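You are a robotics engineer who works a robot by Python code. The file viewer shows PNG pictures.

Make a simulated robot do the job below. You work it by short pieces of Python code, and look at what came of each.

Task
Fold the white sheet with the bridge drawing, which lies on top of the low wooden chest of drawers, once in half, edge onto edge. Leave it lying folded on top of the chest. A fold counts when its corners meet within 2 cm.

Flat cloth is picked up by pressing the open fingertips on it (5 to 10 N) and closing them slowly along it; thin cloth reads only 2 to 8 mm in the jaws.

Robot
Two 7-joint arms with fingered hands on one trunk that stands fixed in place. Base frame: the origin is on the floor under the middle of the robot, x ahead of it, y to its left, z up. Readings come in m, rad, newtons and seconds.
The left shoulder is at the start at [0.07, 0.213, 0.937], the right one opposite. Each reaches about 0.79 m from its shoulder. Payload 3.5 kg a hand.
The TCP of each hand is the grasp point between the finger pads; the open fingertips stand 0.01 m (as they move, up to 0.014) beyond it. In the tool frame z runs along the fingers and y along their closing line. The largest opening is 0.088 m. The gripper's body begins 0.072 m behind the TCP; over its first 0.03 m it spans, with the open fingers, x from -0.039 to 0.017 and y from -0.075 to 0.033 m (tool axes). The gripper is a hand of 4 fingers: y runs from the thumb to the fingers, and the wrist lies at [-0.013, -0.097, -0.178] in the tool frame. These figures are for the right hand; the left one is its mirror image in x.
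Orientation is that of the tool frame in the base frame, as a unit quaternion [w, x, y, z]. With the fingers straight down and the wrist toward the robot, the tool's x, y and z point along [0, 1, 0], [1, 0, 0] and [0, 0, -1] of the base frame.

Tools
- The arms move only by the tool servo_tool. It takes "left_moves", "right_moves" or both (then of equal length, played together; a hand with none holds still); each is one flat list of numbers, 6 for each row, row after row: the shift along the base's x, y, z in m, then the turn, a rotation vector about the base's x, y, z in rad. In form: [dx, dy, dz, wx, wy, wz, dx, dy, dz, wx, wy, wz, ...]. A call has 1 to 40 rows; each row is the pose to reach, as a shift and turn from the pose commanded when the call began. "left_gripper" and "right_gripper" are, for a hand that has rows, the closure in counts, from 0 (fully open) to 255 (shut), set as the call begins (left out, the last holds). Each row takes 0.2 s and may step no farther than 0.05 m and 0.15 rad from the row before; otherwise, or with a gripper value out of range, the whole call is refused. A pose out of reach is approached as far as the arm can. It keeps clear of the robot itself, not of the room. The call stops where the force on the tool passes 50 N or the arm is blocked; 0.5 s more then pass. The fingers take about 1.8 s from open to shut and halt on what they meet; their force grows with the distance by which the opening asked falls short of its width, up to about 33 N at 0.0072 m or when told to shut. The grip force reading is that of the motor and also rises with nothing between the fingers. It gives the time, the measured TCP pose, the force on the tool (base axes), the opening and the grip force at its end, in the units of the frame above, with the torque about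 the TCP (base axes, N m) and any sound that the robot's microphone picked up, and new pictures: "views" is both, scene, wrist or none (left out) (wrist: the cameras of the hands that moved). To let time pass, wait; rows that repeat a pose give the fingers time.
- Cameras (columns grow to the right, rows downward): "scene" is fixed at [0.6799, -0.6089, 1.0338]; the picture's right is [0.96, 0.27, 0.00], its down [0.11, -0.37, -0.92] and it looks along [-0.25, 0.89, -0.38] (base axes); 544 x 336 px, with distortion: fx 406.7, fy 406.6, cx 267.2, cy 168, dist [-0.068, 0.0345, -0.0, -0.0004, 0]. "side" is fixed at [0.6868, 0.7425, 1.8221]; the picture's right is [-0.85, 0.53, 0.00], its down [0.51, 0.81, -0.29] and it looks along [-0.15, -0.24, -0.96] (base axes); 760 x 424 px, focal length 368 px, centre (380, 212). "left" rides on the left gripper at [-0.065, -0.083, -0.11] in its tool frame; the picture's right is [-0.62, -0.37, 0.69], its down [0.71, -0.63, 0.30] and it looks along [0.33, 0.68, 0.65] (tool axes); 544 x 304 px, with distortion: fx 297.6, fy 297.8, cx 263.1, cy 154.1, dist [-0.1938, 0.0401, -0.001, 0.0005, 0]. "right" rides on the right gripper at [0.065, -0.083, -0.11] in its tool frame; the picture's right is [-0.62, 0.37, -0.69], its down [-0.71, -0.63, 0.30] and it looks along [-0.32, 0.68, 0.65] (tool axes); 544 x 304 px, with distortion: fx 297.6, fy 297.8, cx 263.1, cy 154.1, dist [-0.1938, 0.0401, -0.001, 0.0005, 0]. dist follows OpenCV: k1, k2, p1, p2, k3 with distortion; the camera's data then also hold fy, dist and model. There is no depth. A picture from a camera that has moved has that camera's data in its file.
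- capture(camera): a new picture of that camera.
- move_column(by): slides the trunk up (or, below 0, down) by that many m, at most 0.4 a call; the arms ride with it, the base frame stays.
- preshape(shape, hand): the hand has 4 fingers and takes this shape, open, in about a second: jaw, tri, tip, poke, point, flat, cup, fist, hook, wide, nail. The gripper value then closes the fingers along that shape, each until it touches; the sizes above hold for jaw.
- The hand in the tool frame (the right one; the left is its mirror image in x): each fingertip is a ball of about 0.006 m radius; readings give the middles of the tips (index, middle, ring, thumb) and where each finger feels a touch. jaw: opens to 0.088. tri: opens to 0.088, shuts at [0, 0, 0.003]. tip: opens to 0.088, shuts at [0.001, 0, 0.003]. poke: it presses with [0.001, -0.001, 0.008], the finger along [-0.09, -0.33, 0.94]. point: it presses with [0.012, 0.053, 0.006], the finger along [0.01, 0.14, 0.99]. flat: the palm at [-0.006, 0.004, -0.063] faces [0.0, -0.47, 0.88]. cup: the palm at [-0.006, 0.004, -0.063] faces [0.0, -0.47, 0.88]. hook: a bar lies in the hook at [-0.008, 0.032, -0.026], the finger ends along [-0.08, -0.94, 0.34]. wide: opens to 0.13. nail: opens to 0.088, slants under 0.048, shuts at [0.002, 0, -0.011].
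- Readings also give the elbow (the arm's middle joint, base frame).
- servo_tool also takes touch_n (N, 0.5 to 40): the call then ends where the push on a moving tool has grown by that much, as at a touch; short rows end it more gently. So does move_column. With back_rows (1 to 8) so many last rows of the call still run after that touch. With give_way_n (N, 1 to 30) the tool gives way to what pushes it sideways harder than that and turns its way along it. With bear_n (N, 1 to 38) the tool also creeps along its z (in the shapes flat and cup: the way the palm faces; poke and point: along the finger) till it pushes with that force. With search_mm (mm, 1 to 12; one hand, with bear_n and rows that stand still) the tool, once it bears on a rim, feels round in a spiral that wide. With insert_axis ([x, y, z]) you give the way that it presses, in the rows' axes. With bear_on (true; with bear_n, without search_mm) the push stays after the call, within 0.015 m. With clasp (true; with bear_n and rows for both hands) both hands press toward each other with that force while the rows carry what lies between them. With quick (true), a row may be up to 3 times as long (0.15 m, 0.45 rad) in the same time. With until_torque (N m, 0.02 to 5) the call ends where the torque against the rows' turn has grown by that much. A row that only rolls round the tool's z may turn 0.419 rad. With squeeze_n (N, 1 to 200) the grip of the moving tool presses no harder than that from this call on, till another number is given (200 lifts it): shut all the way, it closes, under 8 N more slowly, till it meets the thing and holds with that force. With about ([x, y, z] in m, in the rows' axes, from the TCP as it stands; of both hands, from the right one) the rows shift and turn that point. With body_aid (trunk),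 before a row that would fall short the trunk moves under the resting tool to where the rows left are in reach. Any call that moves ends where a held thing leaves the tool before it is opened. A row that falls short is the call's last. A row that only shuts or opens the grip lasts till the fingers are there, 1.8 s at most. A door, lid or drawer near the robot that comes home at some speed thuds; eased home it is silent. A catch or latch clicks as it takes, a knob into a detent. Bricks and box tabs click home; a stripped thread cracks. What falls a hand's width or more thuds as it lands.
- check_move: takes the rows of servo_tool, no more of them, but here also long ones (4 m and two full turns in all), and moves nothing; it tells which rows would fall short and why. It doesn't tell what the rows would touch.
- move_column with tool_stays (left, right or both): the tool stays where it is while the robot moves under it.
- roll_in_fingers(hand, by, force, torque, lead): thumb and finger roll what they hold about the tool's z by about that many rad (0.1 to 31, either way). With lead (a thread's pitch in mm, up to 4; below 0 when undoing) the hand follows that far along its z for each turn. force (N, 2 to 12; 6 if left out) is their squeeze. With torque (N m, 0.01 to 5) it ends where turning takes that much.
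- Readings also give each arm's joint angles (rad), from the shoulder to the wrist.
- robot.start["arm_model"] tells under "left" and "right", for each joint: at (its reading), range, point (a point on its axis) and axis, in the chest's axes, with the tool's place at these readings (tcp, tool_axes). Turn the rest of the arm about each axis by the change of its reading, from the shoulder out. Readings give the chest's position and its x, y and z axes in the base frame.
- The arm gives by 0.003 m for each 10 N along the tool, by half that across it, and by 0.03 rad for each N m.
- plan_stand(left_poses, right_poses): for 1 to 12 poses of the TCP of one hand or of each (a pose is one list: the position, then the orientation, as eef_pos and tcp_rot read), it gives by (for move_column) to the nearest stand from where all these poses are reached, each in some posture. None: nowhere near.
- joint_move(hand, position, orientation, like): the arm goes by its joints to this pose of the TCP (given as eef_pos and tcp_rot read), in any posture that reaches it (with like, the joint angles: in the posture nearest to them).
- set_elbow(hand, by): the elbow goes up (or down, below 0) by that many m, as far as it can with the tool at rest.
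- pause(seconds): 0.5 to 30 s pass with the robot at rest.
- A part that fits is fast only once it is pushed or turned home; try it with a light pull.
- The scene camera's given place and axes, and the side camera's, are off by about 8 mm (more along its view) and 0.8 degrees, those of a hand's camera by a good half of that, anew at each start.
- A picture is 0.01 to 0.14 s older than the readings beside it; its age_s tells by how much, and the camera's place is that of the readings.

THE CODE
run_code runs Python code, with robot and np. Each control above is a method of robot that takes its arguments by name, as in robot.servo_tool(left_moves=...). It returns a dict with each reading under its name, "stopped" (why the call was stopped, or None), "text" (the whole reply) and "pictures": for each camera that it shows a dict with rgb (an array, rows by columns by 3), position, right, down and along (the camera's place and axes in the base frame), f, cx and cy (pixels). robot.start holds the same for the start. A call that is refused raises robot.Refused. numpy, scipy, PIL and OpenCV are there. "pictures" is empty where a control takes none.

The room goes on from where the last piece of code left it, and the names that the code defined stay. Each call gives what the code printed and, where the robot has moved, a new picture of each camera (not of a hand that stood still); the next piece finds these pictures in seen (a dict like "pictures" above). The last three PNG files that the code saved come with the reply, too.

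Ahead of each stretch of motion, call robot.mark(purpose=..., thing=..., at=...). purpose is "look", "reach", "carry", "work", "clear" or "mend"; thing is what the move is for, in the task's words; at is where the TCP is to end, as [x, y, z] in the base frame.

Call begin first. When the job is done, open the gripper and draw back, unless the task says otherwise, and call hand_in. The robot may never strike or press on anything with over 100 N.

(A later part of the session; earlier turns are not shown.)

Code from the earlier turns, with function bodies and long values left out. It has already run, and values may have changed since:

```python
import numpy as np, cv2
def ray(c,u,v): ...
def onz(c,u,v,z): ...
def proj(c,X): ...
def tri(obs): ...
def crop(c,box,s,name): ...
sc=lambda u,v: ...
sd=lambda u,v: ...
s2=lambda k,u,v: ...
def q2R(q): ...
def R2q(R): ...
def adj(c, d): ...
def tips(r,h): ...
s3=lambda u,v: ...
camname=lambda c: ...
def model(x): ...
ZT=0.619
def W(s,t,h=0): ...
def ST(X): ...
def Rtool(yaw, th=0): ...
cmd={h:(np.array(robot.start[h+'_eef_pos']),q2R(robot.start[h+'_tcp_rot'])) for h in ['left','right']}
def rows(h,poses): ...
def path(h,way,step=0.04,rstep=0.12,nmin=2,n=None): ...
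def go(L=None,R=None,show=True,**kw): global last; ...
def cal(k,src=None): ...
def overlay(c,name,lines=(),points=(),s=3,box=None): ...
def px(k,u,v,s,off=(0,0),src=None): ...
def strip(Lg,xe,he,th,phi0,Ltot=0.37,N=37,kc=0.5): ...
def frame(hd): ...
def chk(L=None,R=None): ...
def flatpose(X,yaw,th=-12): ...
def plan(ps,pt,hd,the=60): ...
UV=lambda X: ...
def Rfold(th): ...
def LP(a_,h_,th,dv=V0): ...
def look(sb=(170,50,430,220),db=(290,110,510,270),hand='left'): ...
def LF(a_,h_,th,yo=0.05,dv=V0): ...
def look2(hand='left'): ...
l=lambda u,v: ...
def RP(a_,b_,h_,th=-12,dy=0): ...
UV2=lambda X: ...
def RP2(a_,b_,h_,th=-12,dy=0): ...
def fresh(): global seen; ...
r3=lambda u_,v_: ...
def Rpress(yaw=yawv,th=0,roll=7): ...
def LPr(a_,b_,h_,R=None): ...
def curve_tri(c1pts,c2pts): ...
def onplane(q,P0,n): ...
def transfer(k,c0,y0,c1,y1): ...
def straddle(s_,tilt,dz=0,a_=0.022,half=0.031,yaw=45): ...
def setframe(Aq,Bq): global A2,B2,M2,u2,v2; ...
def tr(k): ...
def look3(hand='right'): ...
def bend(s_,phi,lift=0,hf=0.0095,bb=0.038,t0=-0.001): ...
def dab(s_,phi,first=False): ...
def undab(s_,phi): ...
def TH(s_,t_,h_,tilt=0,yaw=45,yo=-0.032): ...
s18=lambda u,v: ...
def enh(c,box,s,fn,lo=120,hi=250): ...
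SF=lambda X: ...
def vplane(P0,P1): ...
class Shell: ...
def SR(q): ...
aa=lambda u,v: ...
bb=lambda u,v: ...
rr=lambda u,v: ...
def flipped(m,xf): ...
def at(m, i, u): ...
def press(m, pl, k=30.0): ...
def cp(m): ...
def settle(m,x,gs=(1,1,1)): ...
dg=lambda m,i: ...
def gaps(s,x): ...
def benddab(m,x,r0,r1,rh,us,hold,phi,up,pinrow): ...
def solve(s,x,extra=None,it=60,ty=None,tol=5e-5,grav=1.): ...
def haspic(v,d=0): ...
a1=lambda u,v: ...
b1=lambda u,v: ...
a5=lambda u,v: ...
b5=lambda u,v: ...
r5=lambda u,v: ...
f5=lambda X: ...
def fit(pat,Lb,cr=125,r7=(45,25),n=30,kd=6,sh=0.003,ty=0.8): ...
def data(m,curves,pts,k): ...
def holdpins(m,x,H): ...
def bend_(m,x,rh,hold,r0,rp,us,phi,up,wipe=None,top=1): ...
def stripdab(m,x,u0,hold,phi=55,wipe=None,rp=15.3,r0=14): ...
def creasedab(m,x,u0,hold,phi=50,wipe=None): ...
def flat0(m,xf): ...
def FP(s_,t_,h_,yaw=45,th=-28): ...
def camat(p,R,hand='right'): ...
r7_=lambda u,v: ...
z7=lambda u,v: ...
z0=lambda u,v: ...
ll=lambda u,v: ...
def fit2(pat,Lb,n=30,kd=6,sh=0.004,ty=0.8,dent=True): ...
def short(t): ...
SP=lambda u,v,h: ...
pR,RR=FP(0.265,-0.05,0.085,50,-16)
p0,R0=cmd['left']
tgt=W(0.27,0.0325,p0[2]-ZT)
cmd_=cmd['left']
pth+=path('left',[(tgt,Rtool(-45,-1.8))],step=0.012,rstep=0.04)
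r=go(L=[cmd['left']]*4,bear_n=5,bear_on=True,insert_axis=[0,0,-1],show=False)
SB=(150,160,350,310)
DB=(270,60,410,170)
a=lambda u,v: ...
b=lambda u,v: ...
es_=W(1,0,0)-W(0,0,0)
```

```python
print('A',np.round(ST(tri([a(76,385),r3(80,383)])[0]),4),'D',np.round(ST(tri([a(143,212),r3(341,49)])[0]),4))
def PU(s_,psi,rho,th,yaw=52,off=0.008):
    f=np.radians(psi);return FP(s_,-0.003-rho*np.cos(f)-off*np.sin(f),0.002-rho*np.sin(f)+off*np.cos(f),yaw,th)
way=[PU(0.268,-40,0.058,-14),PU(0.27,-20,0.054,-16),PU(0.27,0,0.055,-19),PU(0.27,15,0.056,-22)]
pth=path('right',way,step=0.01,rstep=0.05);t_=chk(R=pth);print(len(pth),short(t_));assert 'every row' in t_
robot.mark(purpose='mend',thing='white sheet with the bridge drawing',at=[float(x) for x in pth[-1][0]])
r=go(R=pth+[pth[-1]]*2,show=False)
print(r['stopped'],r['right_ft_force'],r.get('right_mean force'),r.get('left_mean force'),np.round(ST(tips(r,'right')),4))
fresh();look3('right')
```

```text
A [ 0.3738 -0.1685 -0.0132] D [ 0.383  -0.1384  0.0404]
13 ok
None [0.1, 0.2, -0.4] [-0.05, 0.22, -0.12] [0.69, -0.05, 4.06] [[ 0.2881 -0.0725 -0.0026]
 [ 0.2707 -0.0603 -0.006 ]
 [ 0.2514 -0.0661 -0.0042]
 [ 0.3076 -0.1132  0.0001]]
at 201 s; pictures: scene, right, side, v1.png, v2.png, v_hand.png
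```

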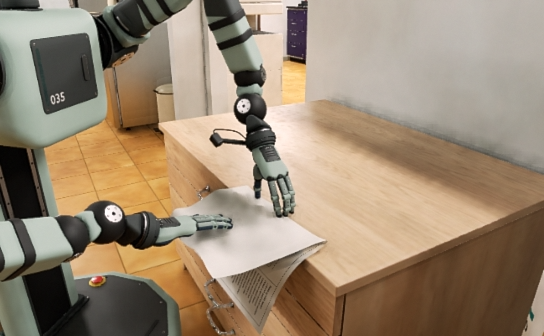

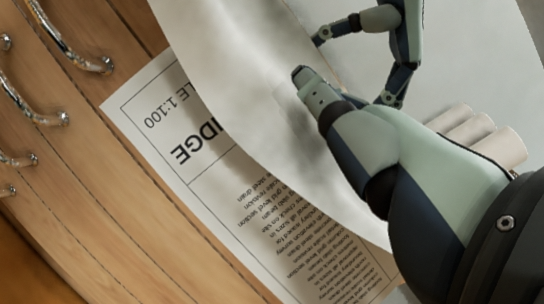

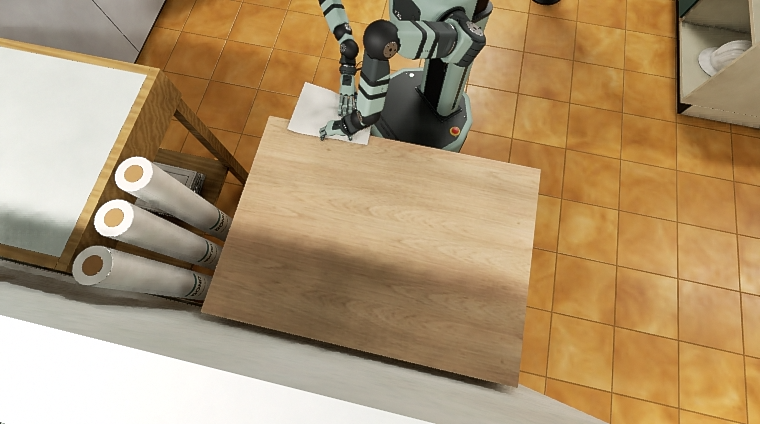

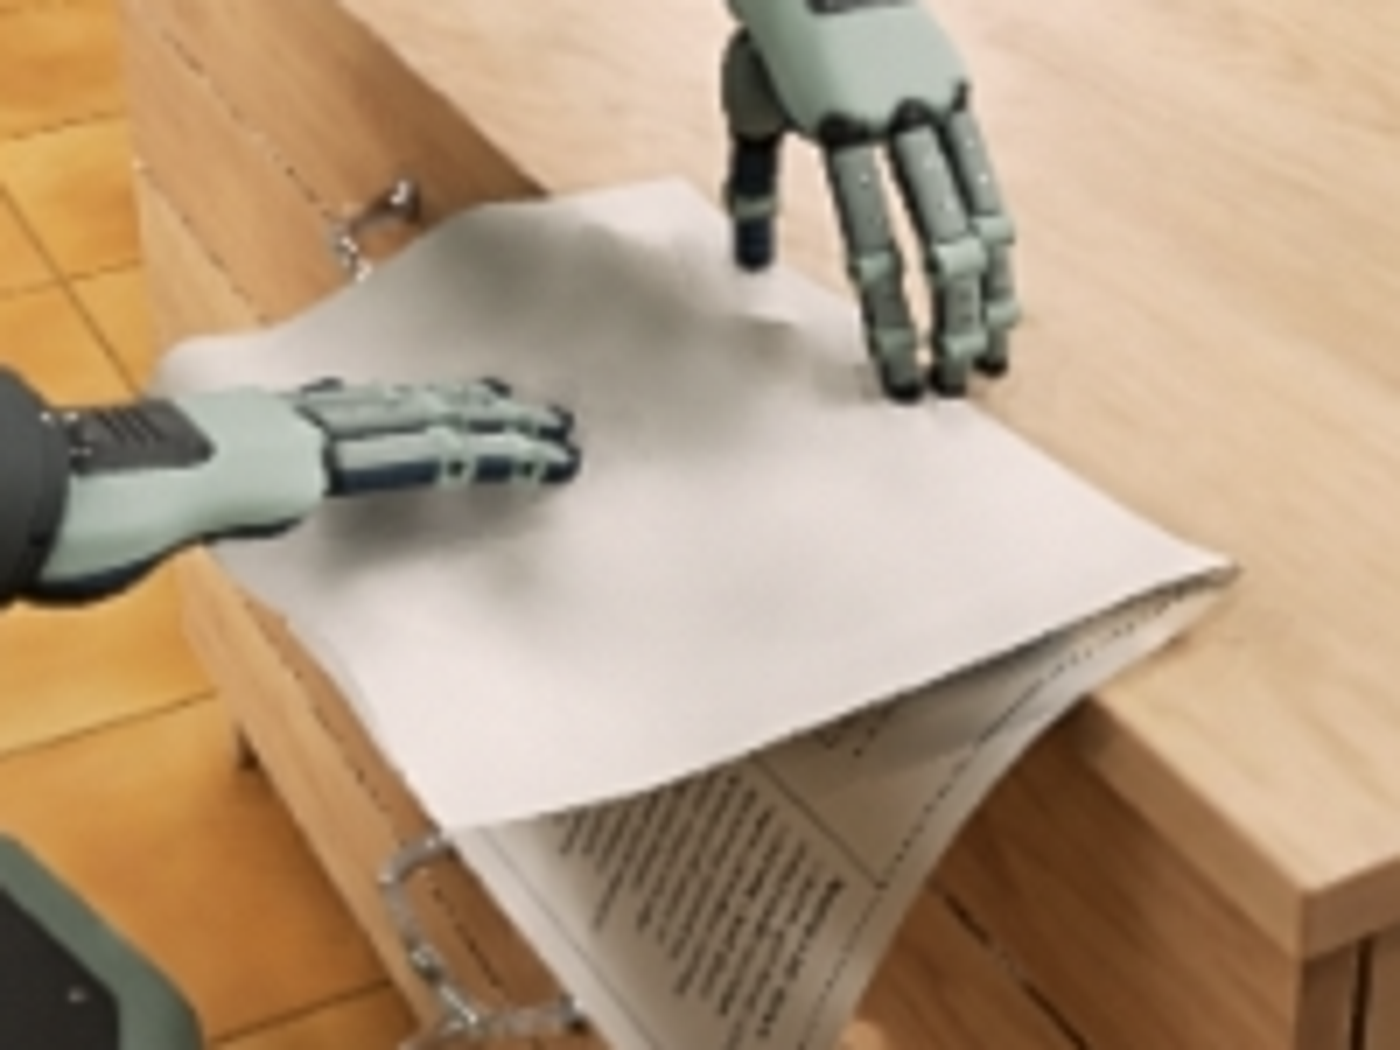

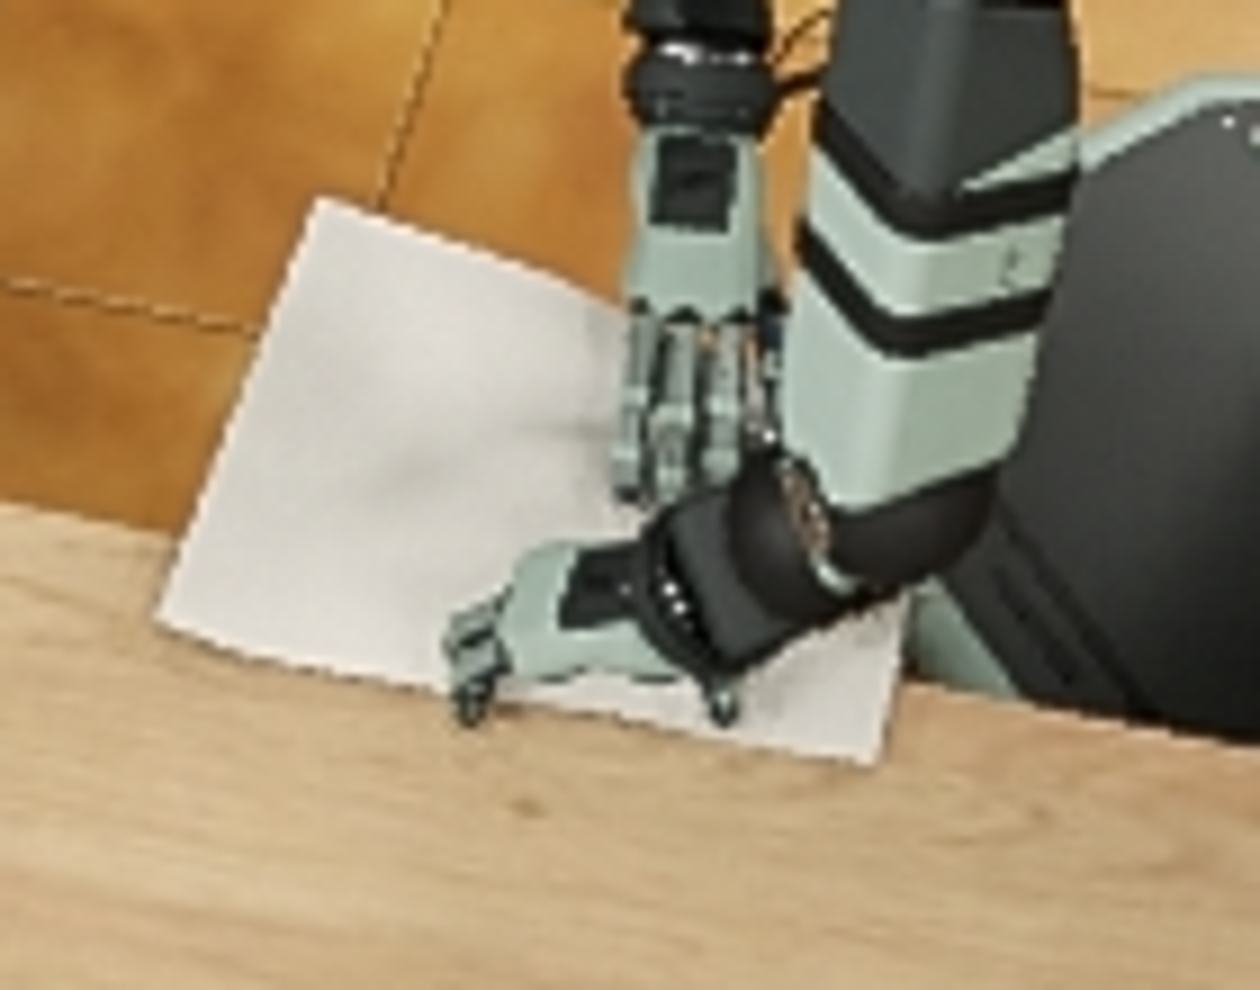

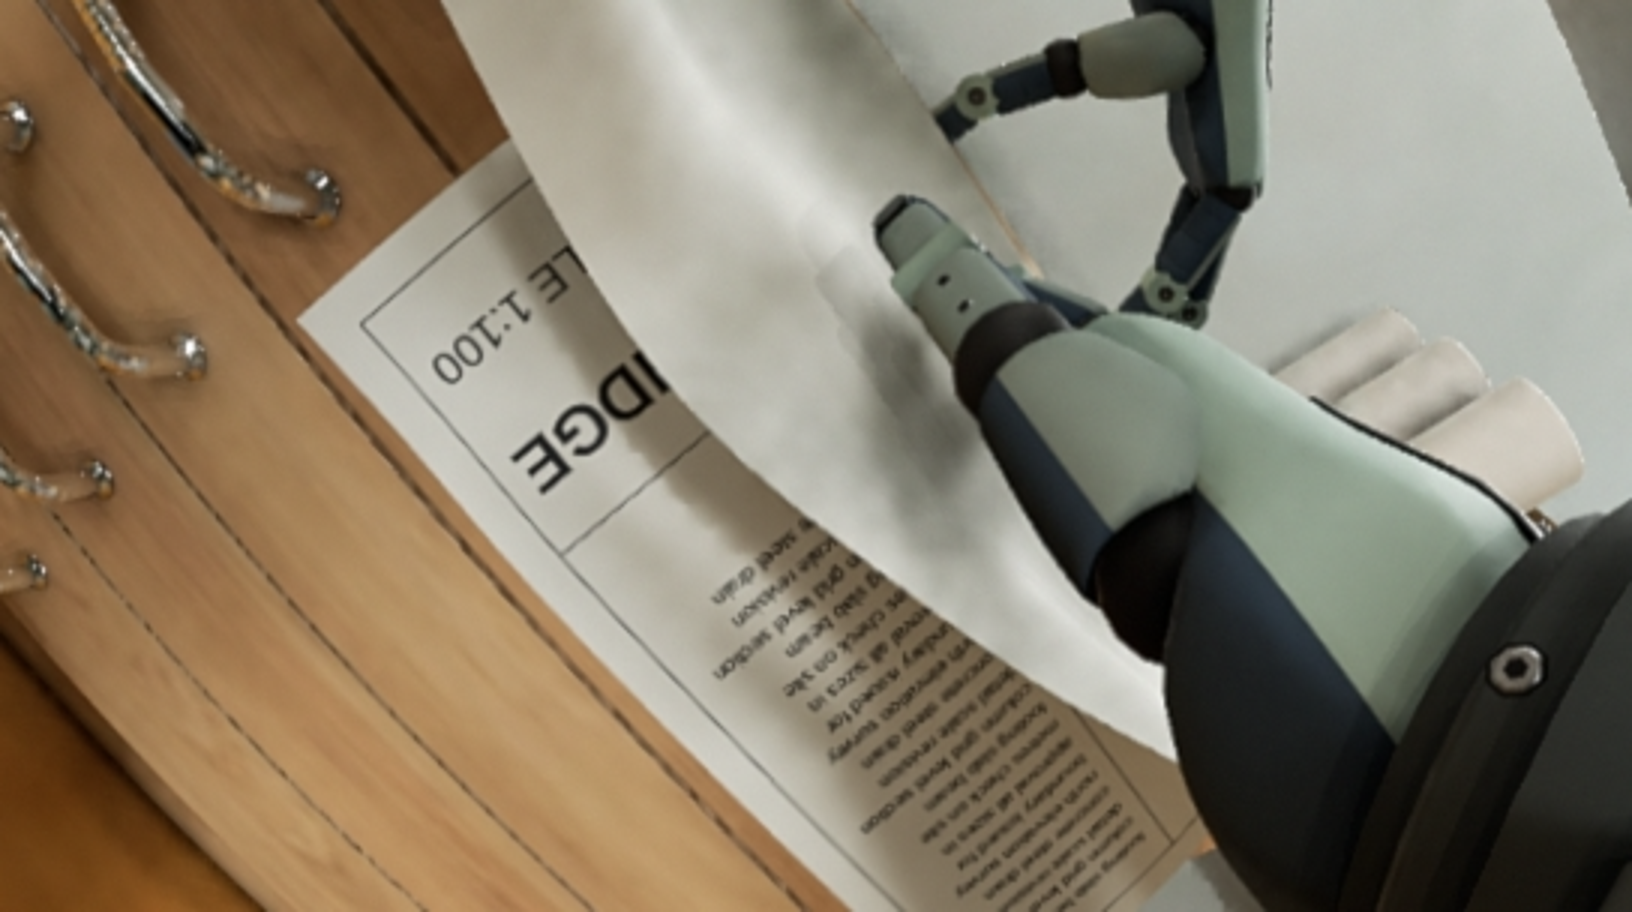

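```python
print('B side',[np.round(ST(onplane(px('scene',u,v,1),W(0.082,0,0),es_)),4)[1:].tolist() for u,v in [(260,333),(266,320),(273,303),(284,284),(295,268),(305,259.5)]])
way=[PU(0.27,32,0.057,-26),PU(0.27,50,0.058,-30)]
pth=path('right',way,step=0.008,rstep=0.05);t_=chk(R=pth);print(len(pth),short(t_));assert 'every row' in t_
robot.mark(purpose='mend',thing='white sheet with the bridge drawing',at=[float(x) for x in pth[-1][0]])
r=go(R=pth+[pth[-1]]*3,show=False)
print(r['stopped'],r['right_ft_force'],r.get('right_mean force'),r.get('left_mean force'),np.round(ST(tips(r,'right')),4))
SB=(150,170,350,336)
a=lambda u,v:px('scene',u,v,7,SB[:2])
fresh();look3('right')
```

```text
B side [[-0.0898, -0.1239], [-0.078, -0.1], [-0.0643, -0.0686], [-0.0432, -0.0369], [-0.0221, -0.0118], [-0.0024, -0.0016]]
8 ok
None [0.6, 0.0, -0.1] [-0.18, 0.01, 0.4] [0.05, 0.16, 4.2] [[ 0.2897 -0.0562 -0.0363]
 [ 0.2722 -0.0455 -0.0389]
 [ 0.2528 -0.0514 -0.0382]
 [ 0.3088 -0.0989 -0.0392]]
at 206 s; pictures: scene, right, side, v1.png, v2.png, v_hand.png
```

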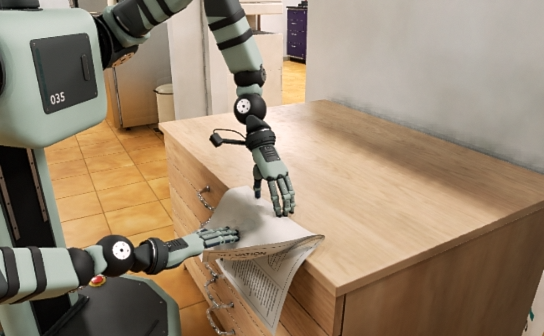

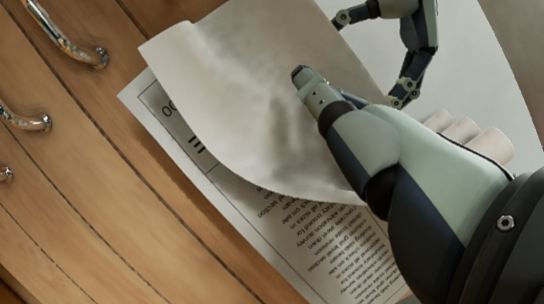

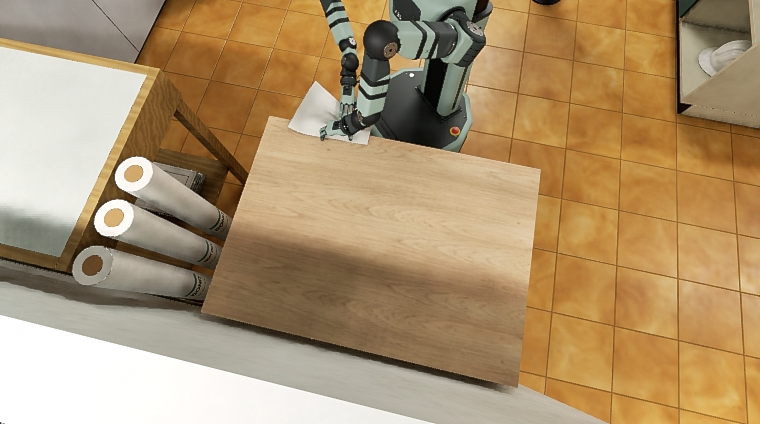

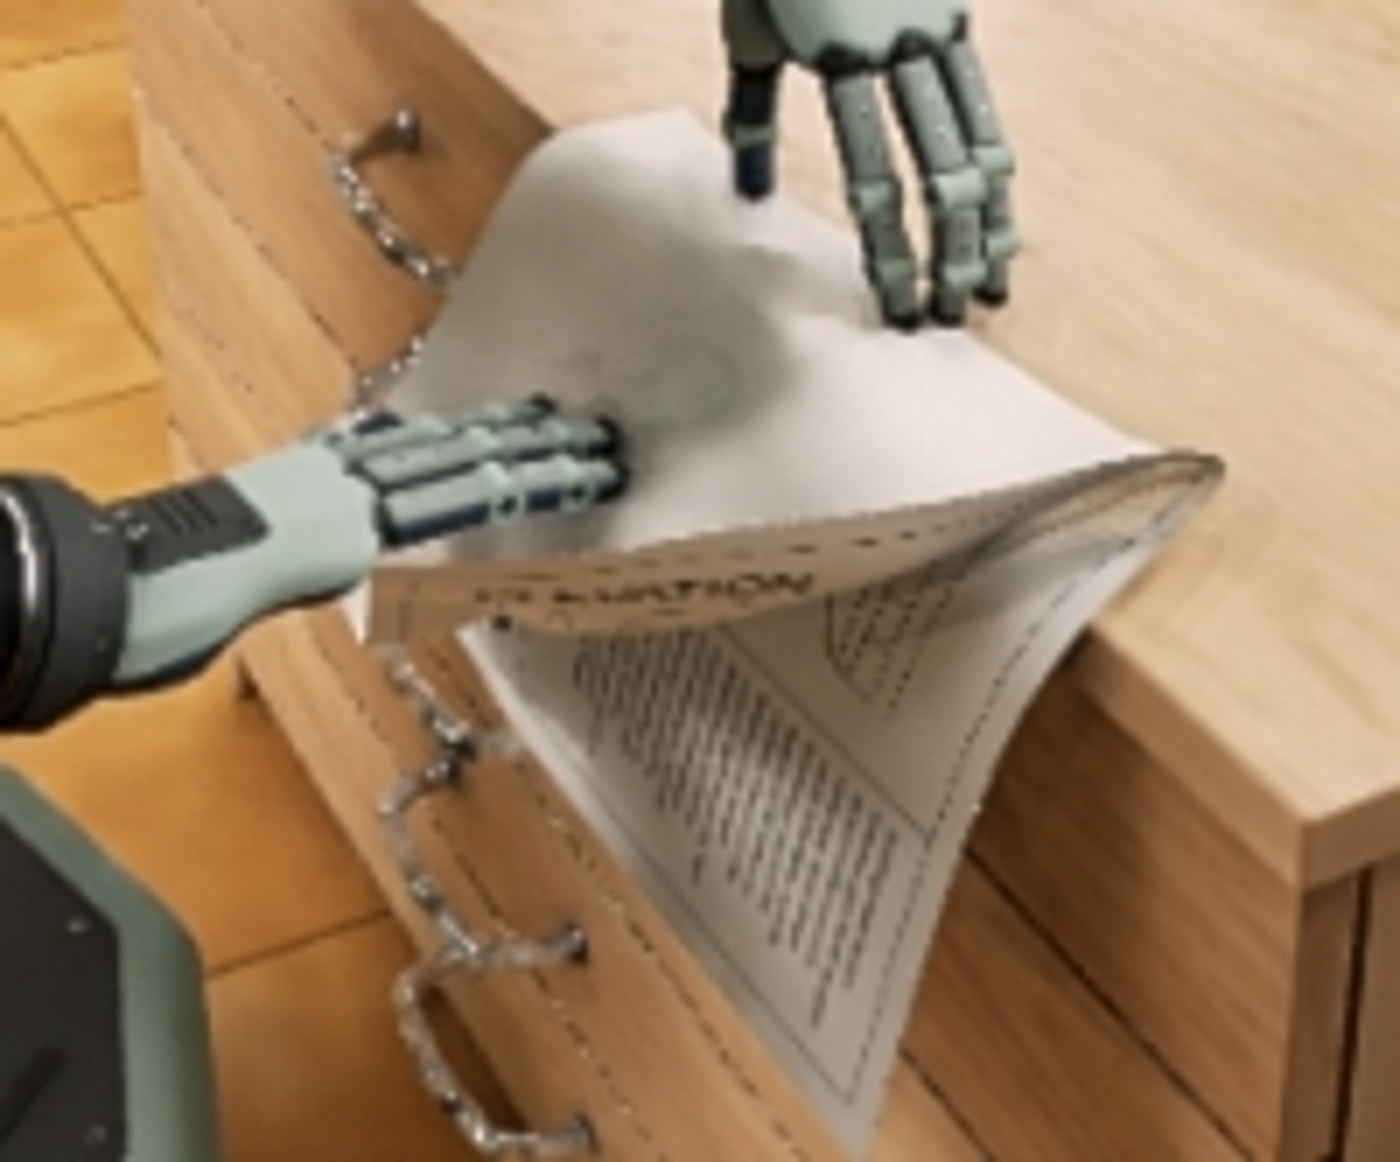

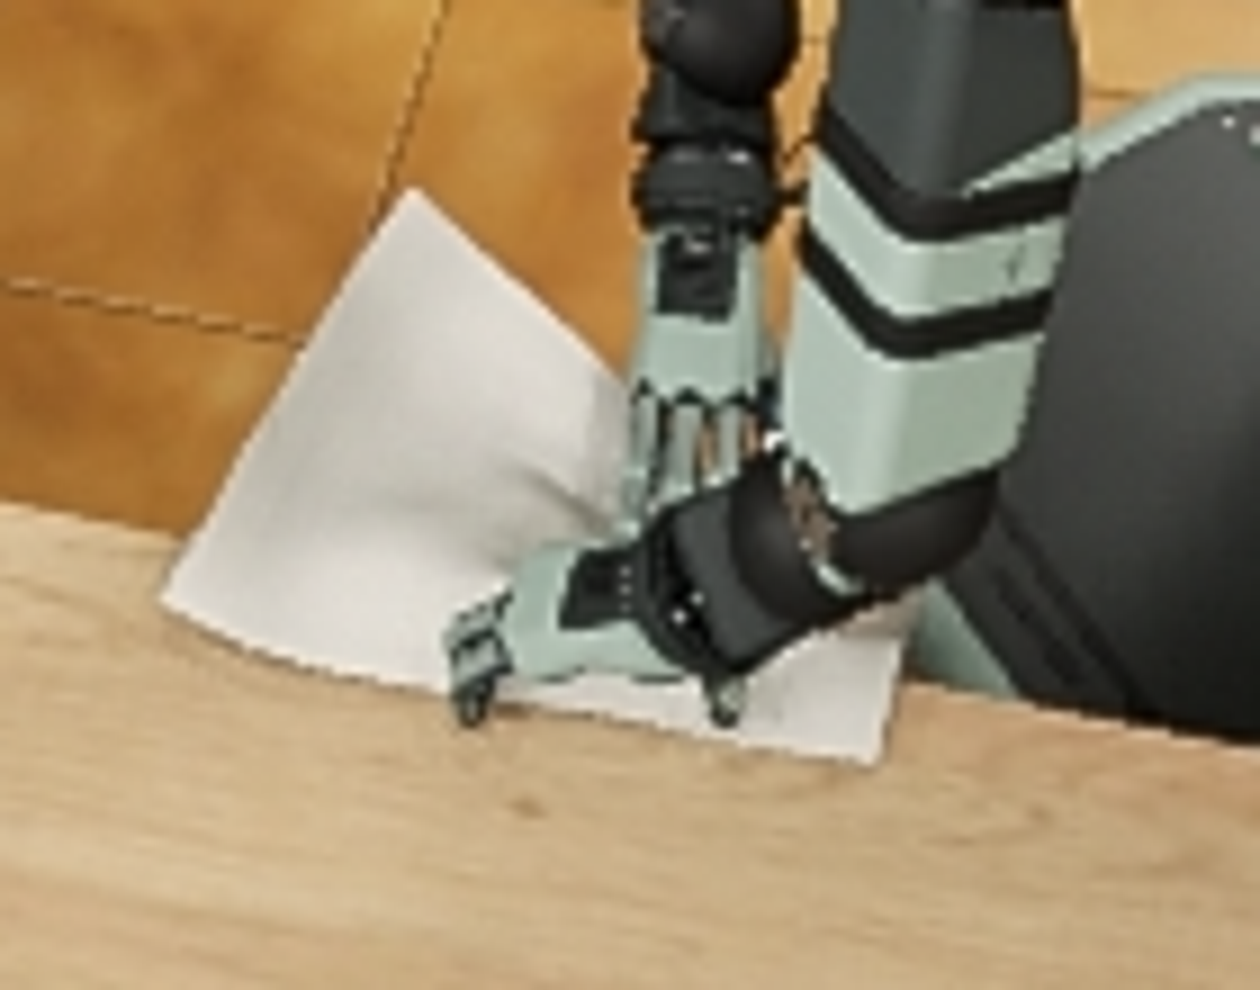

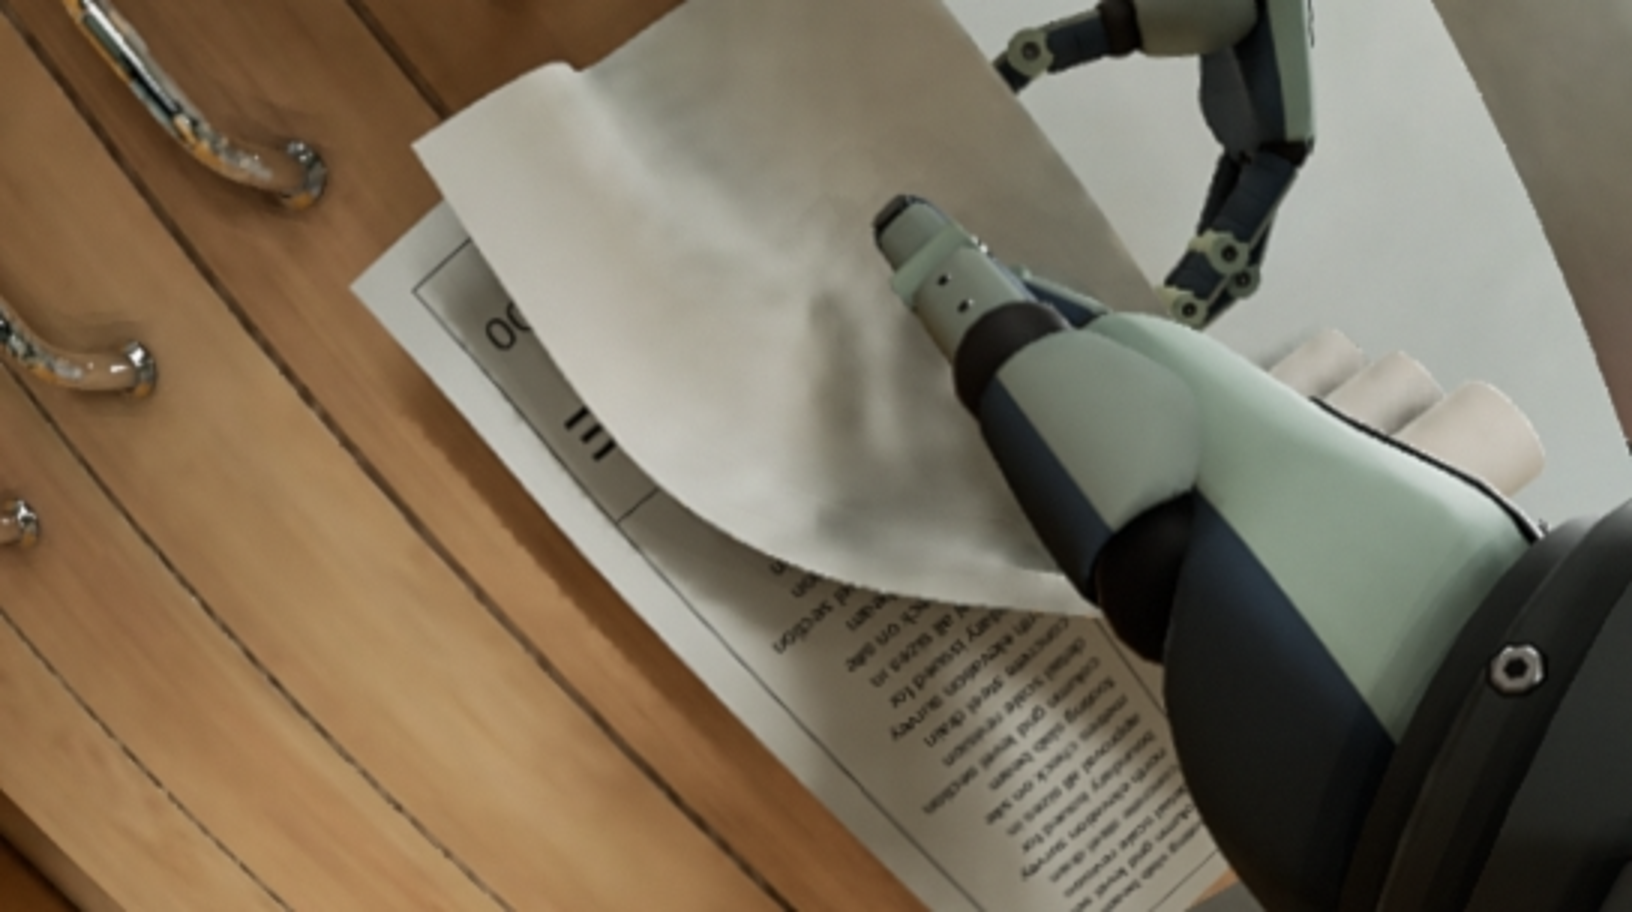

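```python
way=[PU(0.27,32,0.059,-26),PU(0.27,10,0.058,-21),PU(0.268,-20,0.058,-16),PU(0.262,-48,0.07,-15)]
pth=path('right',way,step=0.012,rstep=0.05);t_=chk(R=pth);print(len(pth),short(t_));assert 'every row' in t_
robot.mark(purpose='mend',thing='white sheet with the bridge drawing',at=[float(x) for x in pth[-1][0]])
r=go(R=pth+[pth[-1]]*2,show=False,touch_n=2)
print(r['stopped'],r['right_ft_force'],r.get('right_mean force'),r.get('left_mean force'),np.round(ST(tips(r,'right')),4))
fresh();look3('right')
```

```text
13 ok
None [-0.2, 0.0, 0.0] [-0.26, 0.12, -0.18] [-0.49, 0.23, 5.46] [[ 0.2801 -0.0554  0.0622]
 [ 0.2624 -0.0458  0.0576]
 [ 0.2431 -0.0513  0.0604]
 [ 0.2995 -0.0975  0.0698]]
at 214 s; pictures: scene, right, side, v1.png, v2.png, v_hand.png
```

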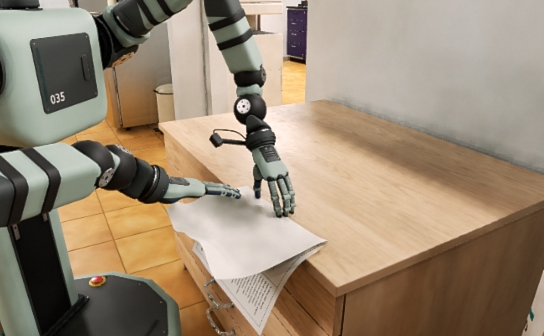

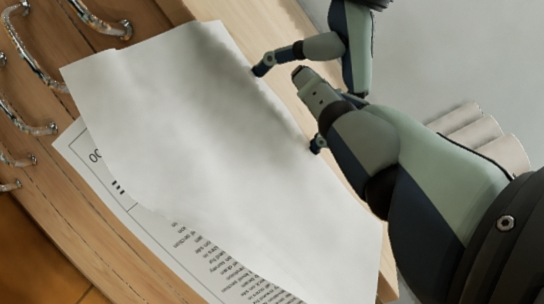

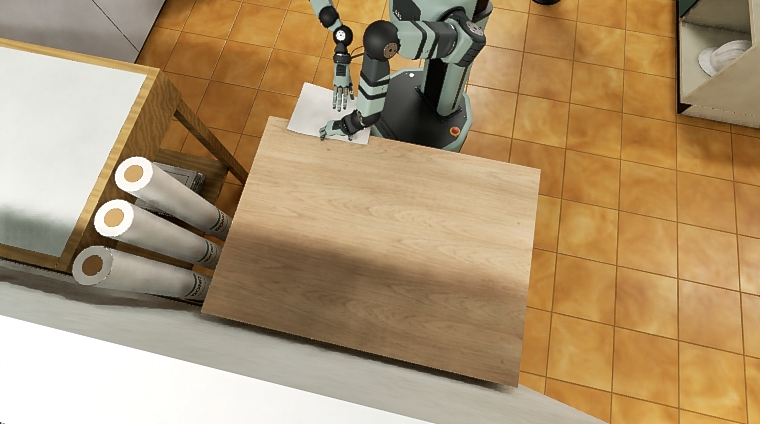

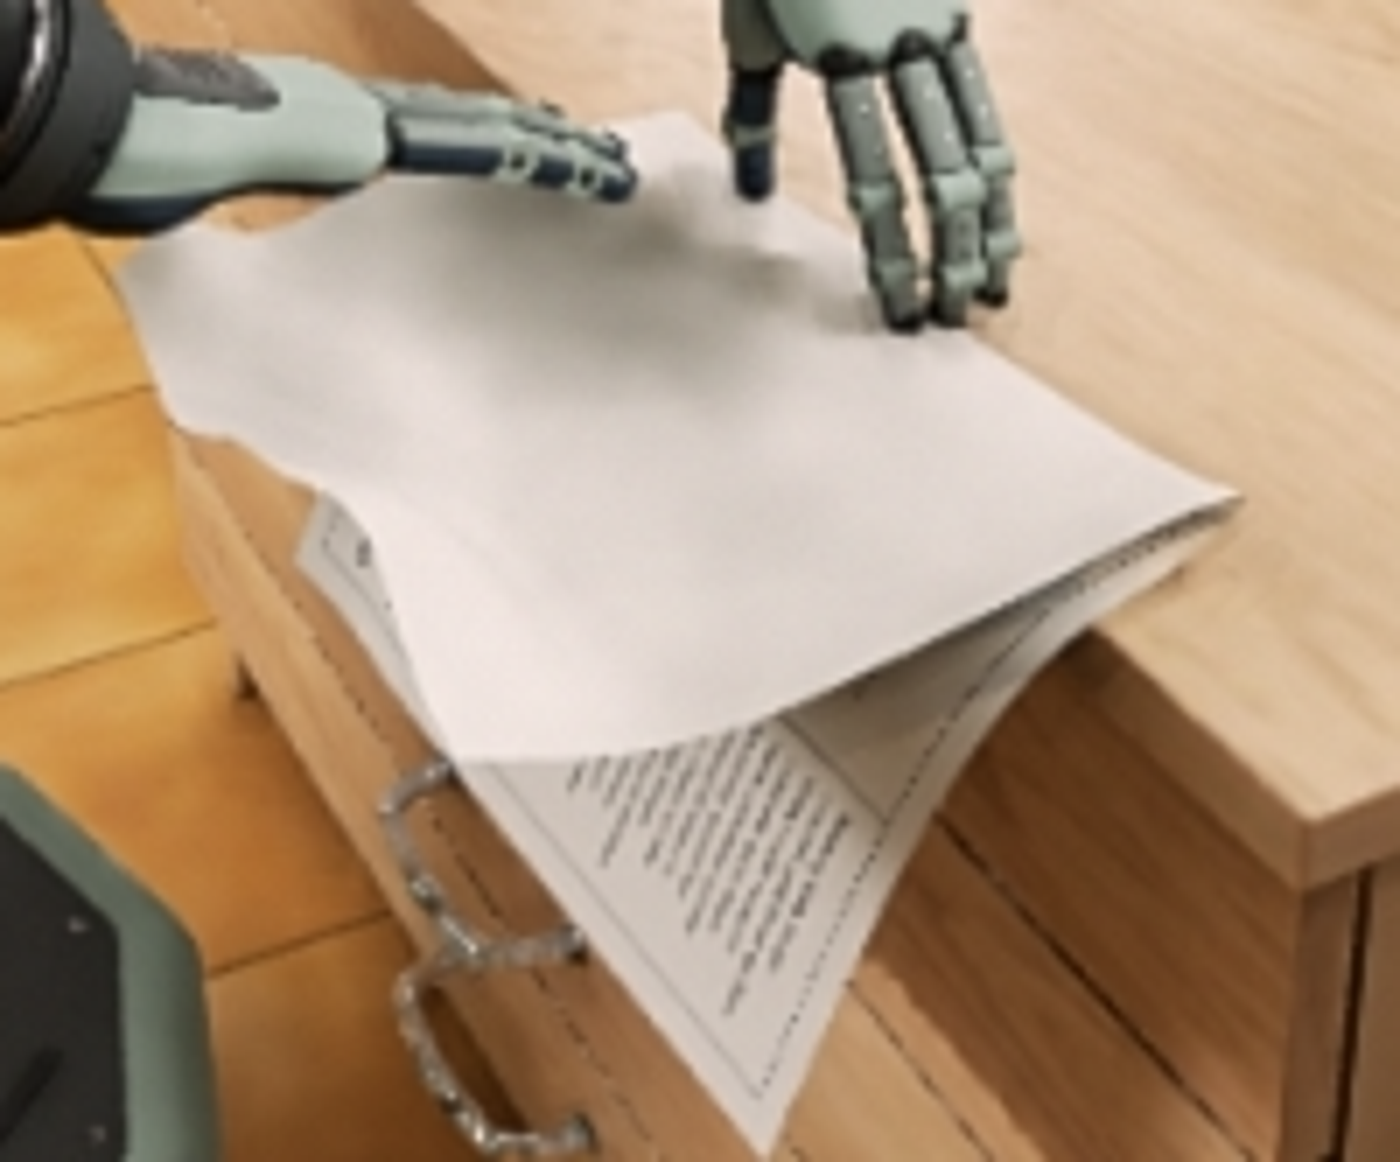

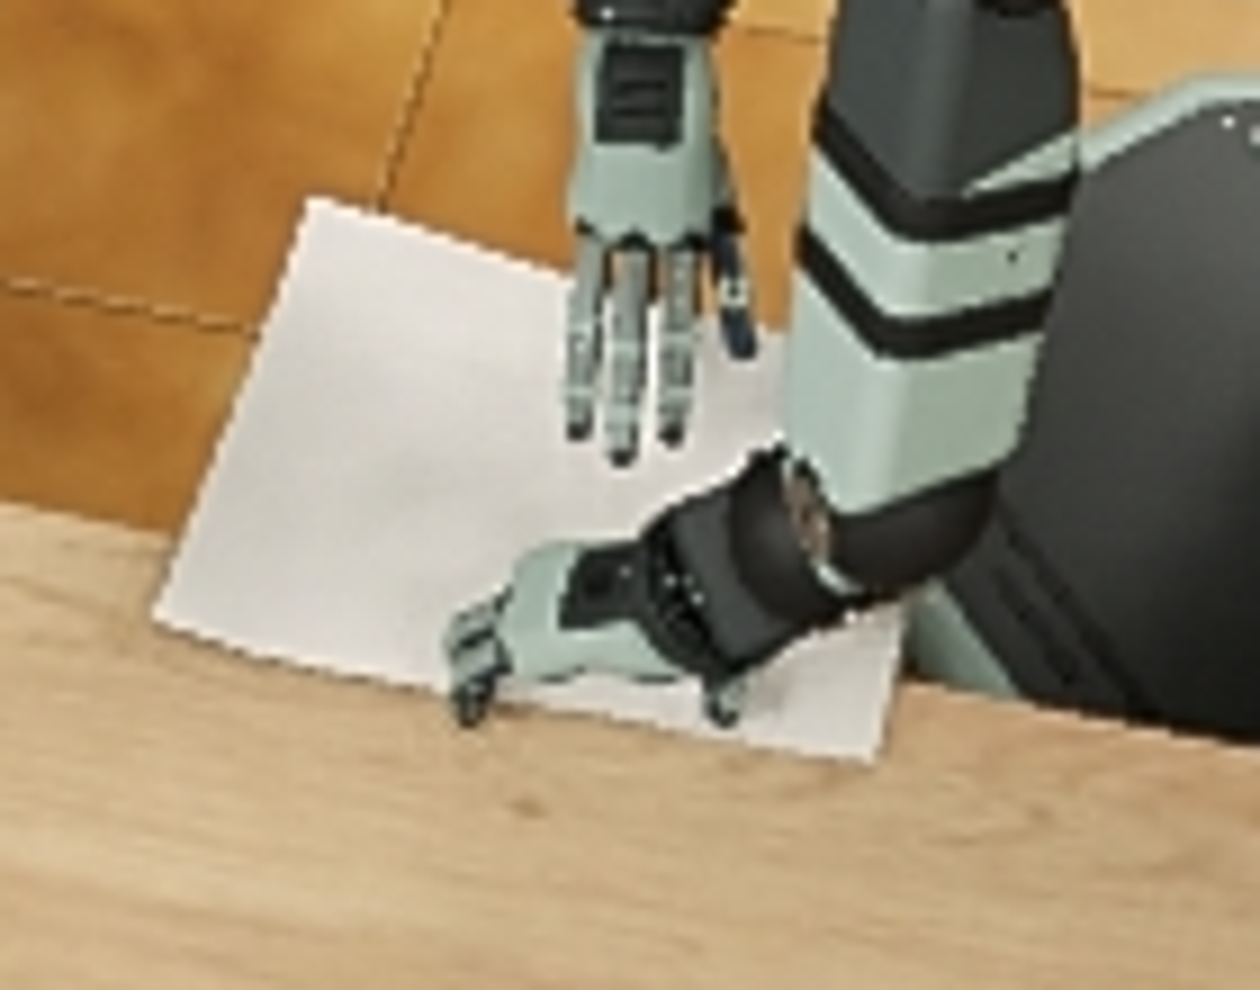

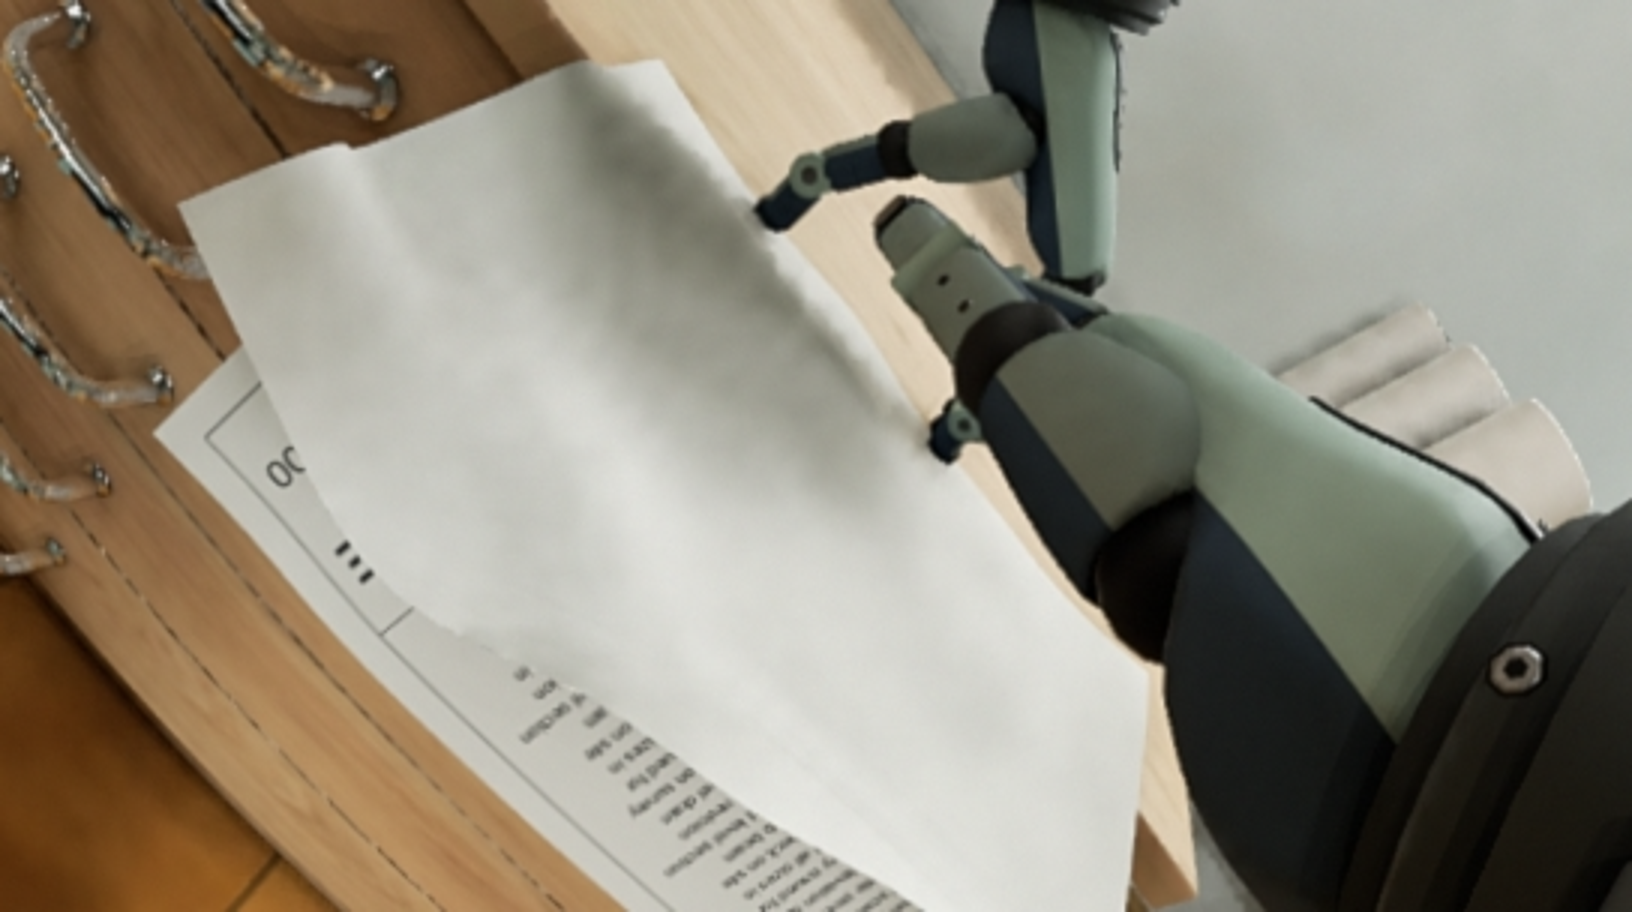

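```python
print('C',np.round(ST(tri([a(455,758),b(307,197)])[0]),4),'D',np.round(ST(tri([a(117,272),r3(179,206)])[0]),4))
p0,R0=cmd['left'];print(np.round(ST(p0),4));tgt=W(0.27,0.1375,p0[2]-ZT)
pth=path('left',[(tgt,Rtool(-45,-1.8))],step=0.012,rstep=0.04);t_=chk(L=pth);assert 'every row' in t_
robot.mark(purpose='mend',thing='white sheet with the bridge drawing',at=[float(x) for x in tgt])
r=go(L=pth+[pth[-1]]*2,bear_n=3,insert_axis=[0,0,-1],show=False)
print(r['stopped'],r['left_ft_force'],r['left_wrist_torque'],np.round(ST(tips(r,'left')),4))
SB=(170,135,370,285);DB=(265,85,405,195)
a=lambda u,v:px('scene',u,v,7,SB[:2]);b=lambda u,v:px('side',u,v,9,DB[:2])
fresh();look3('right')
```

```text
C [ 0.091  -0.1602  0.0141] D [ 0.3759 -0.1549 -0.004 ]
[0.2704 0.0318 0.0087]
None [-0.4, -1.3, 2.2] [0.05, 0.07, 0.01] [[0.2207 0.1326 0.0093]
 [0.2206 0.1459 0.008 ]
 [0.2192 0.1606 0.0113]
 [0.3174 0.1386 0.0074]]
at 220 s; pictures: scene, left, side, v1.png, v2.png, v_hand.png
```

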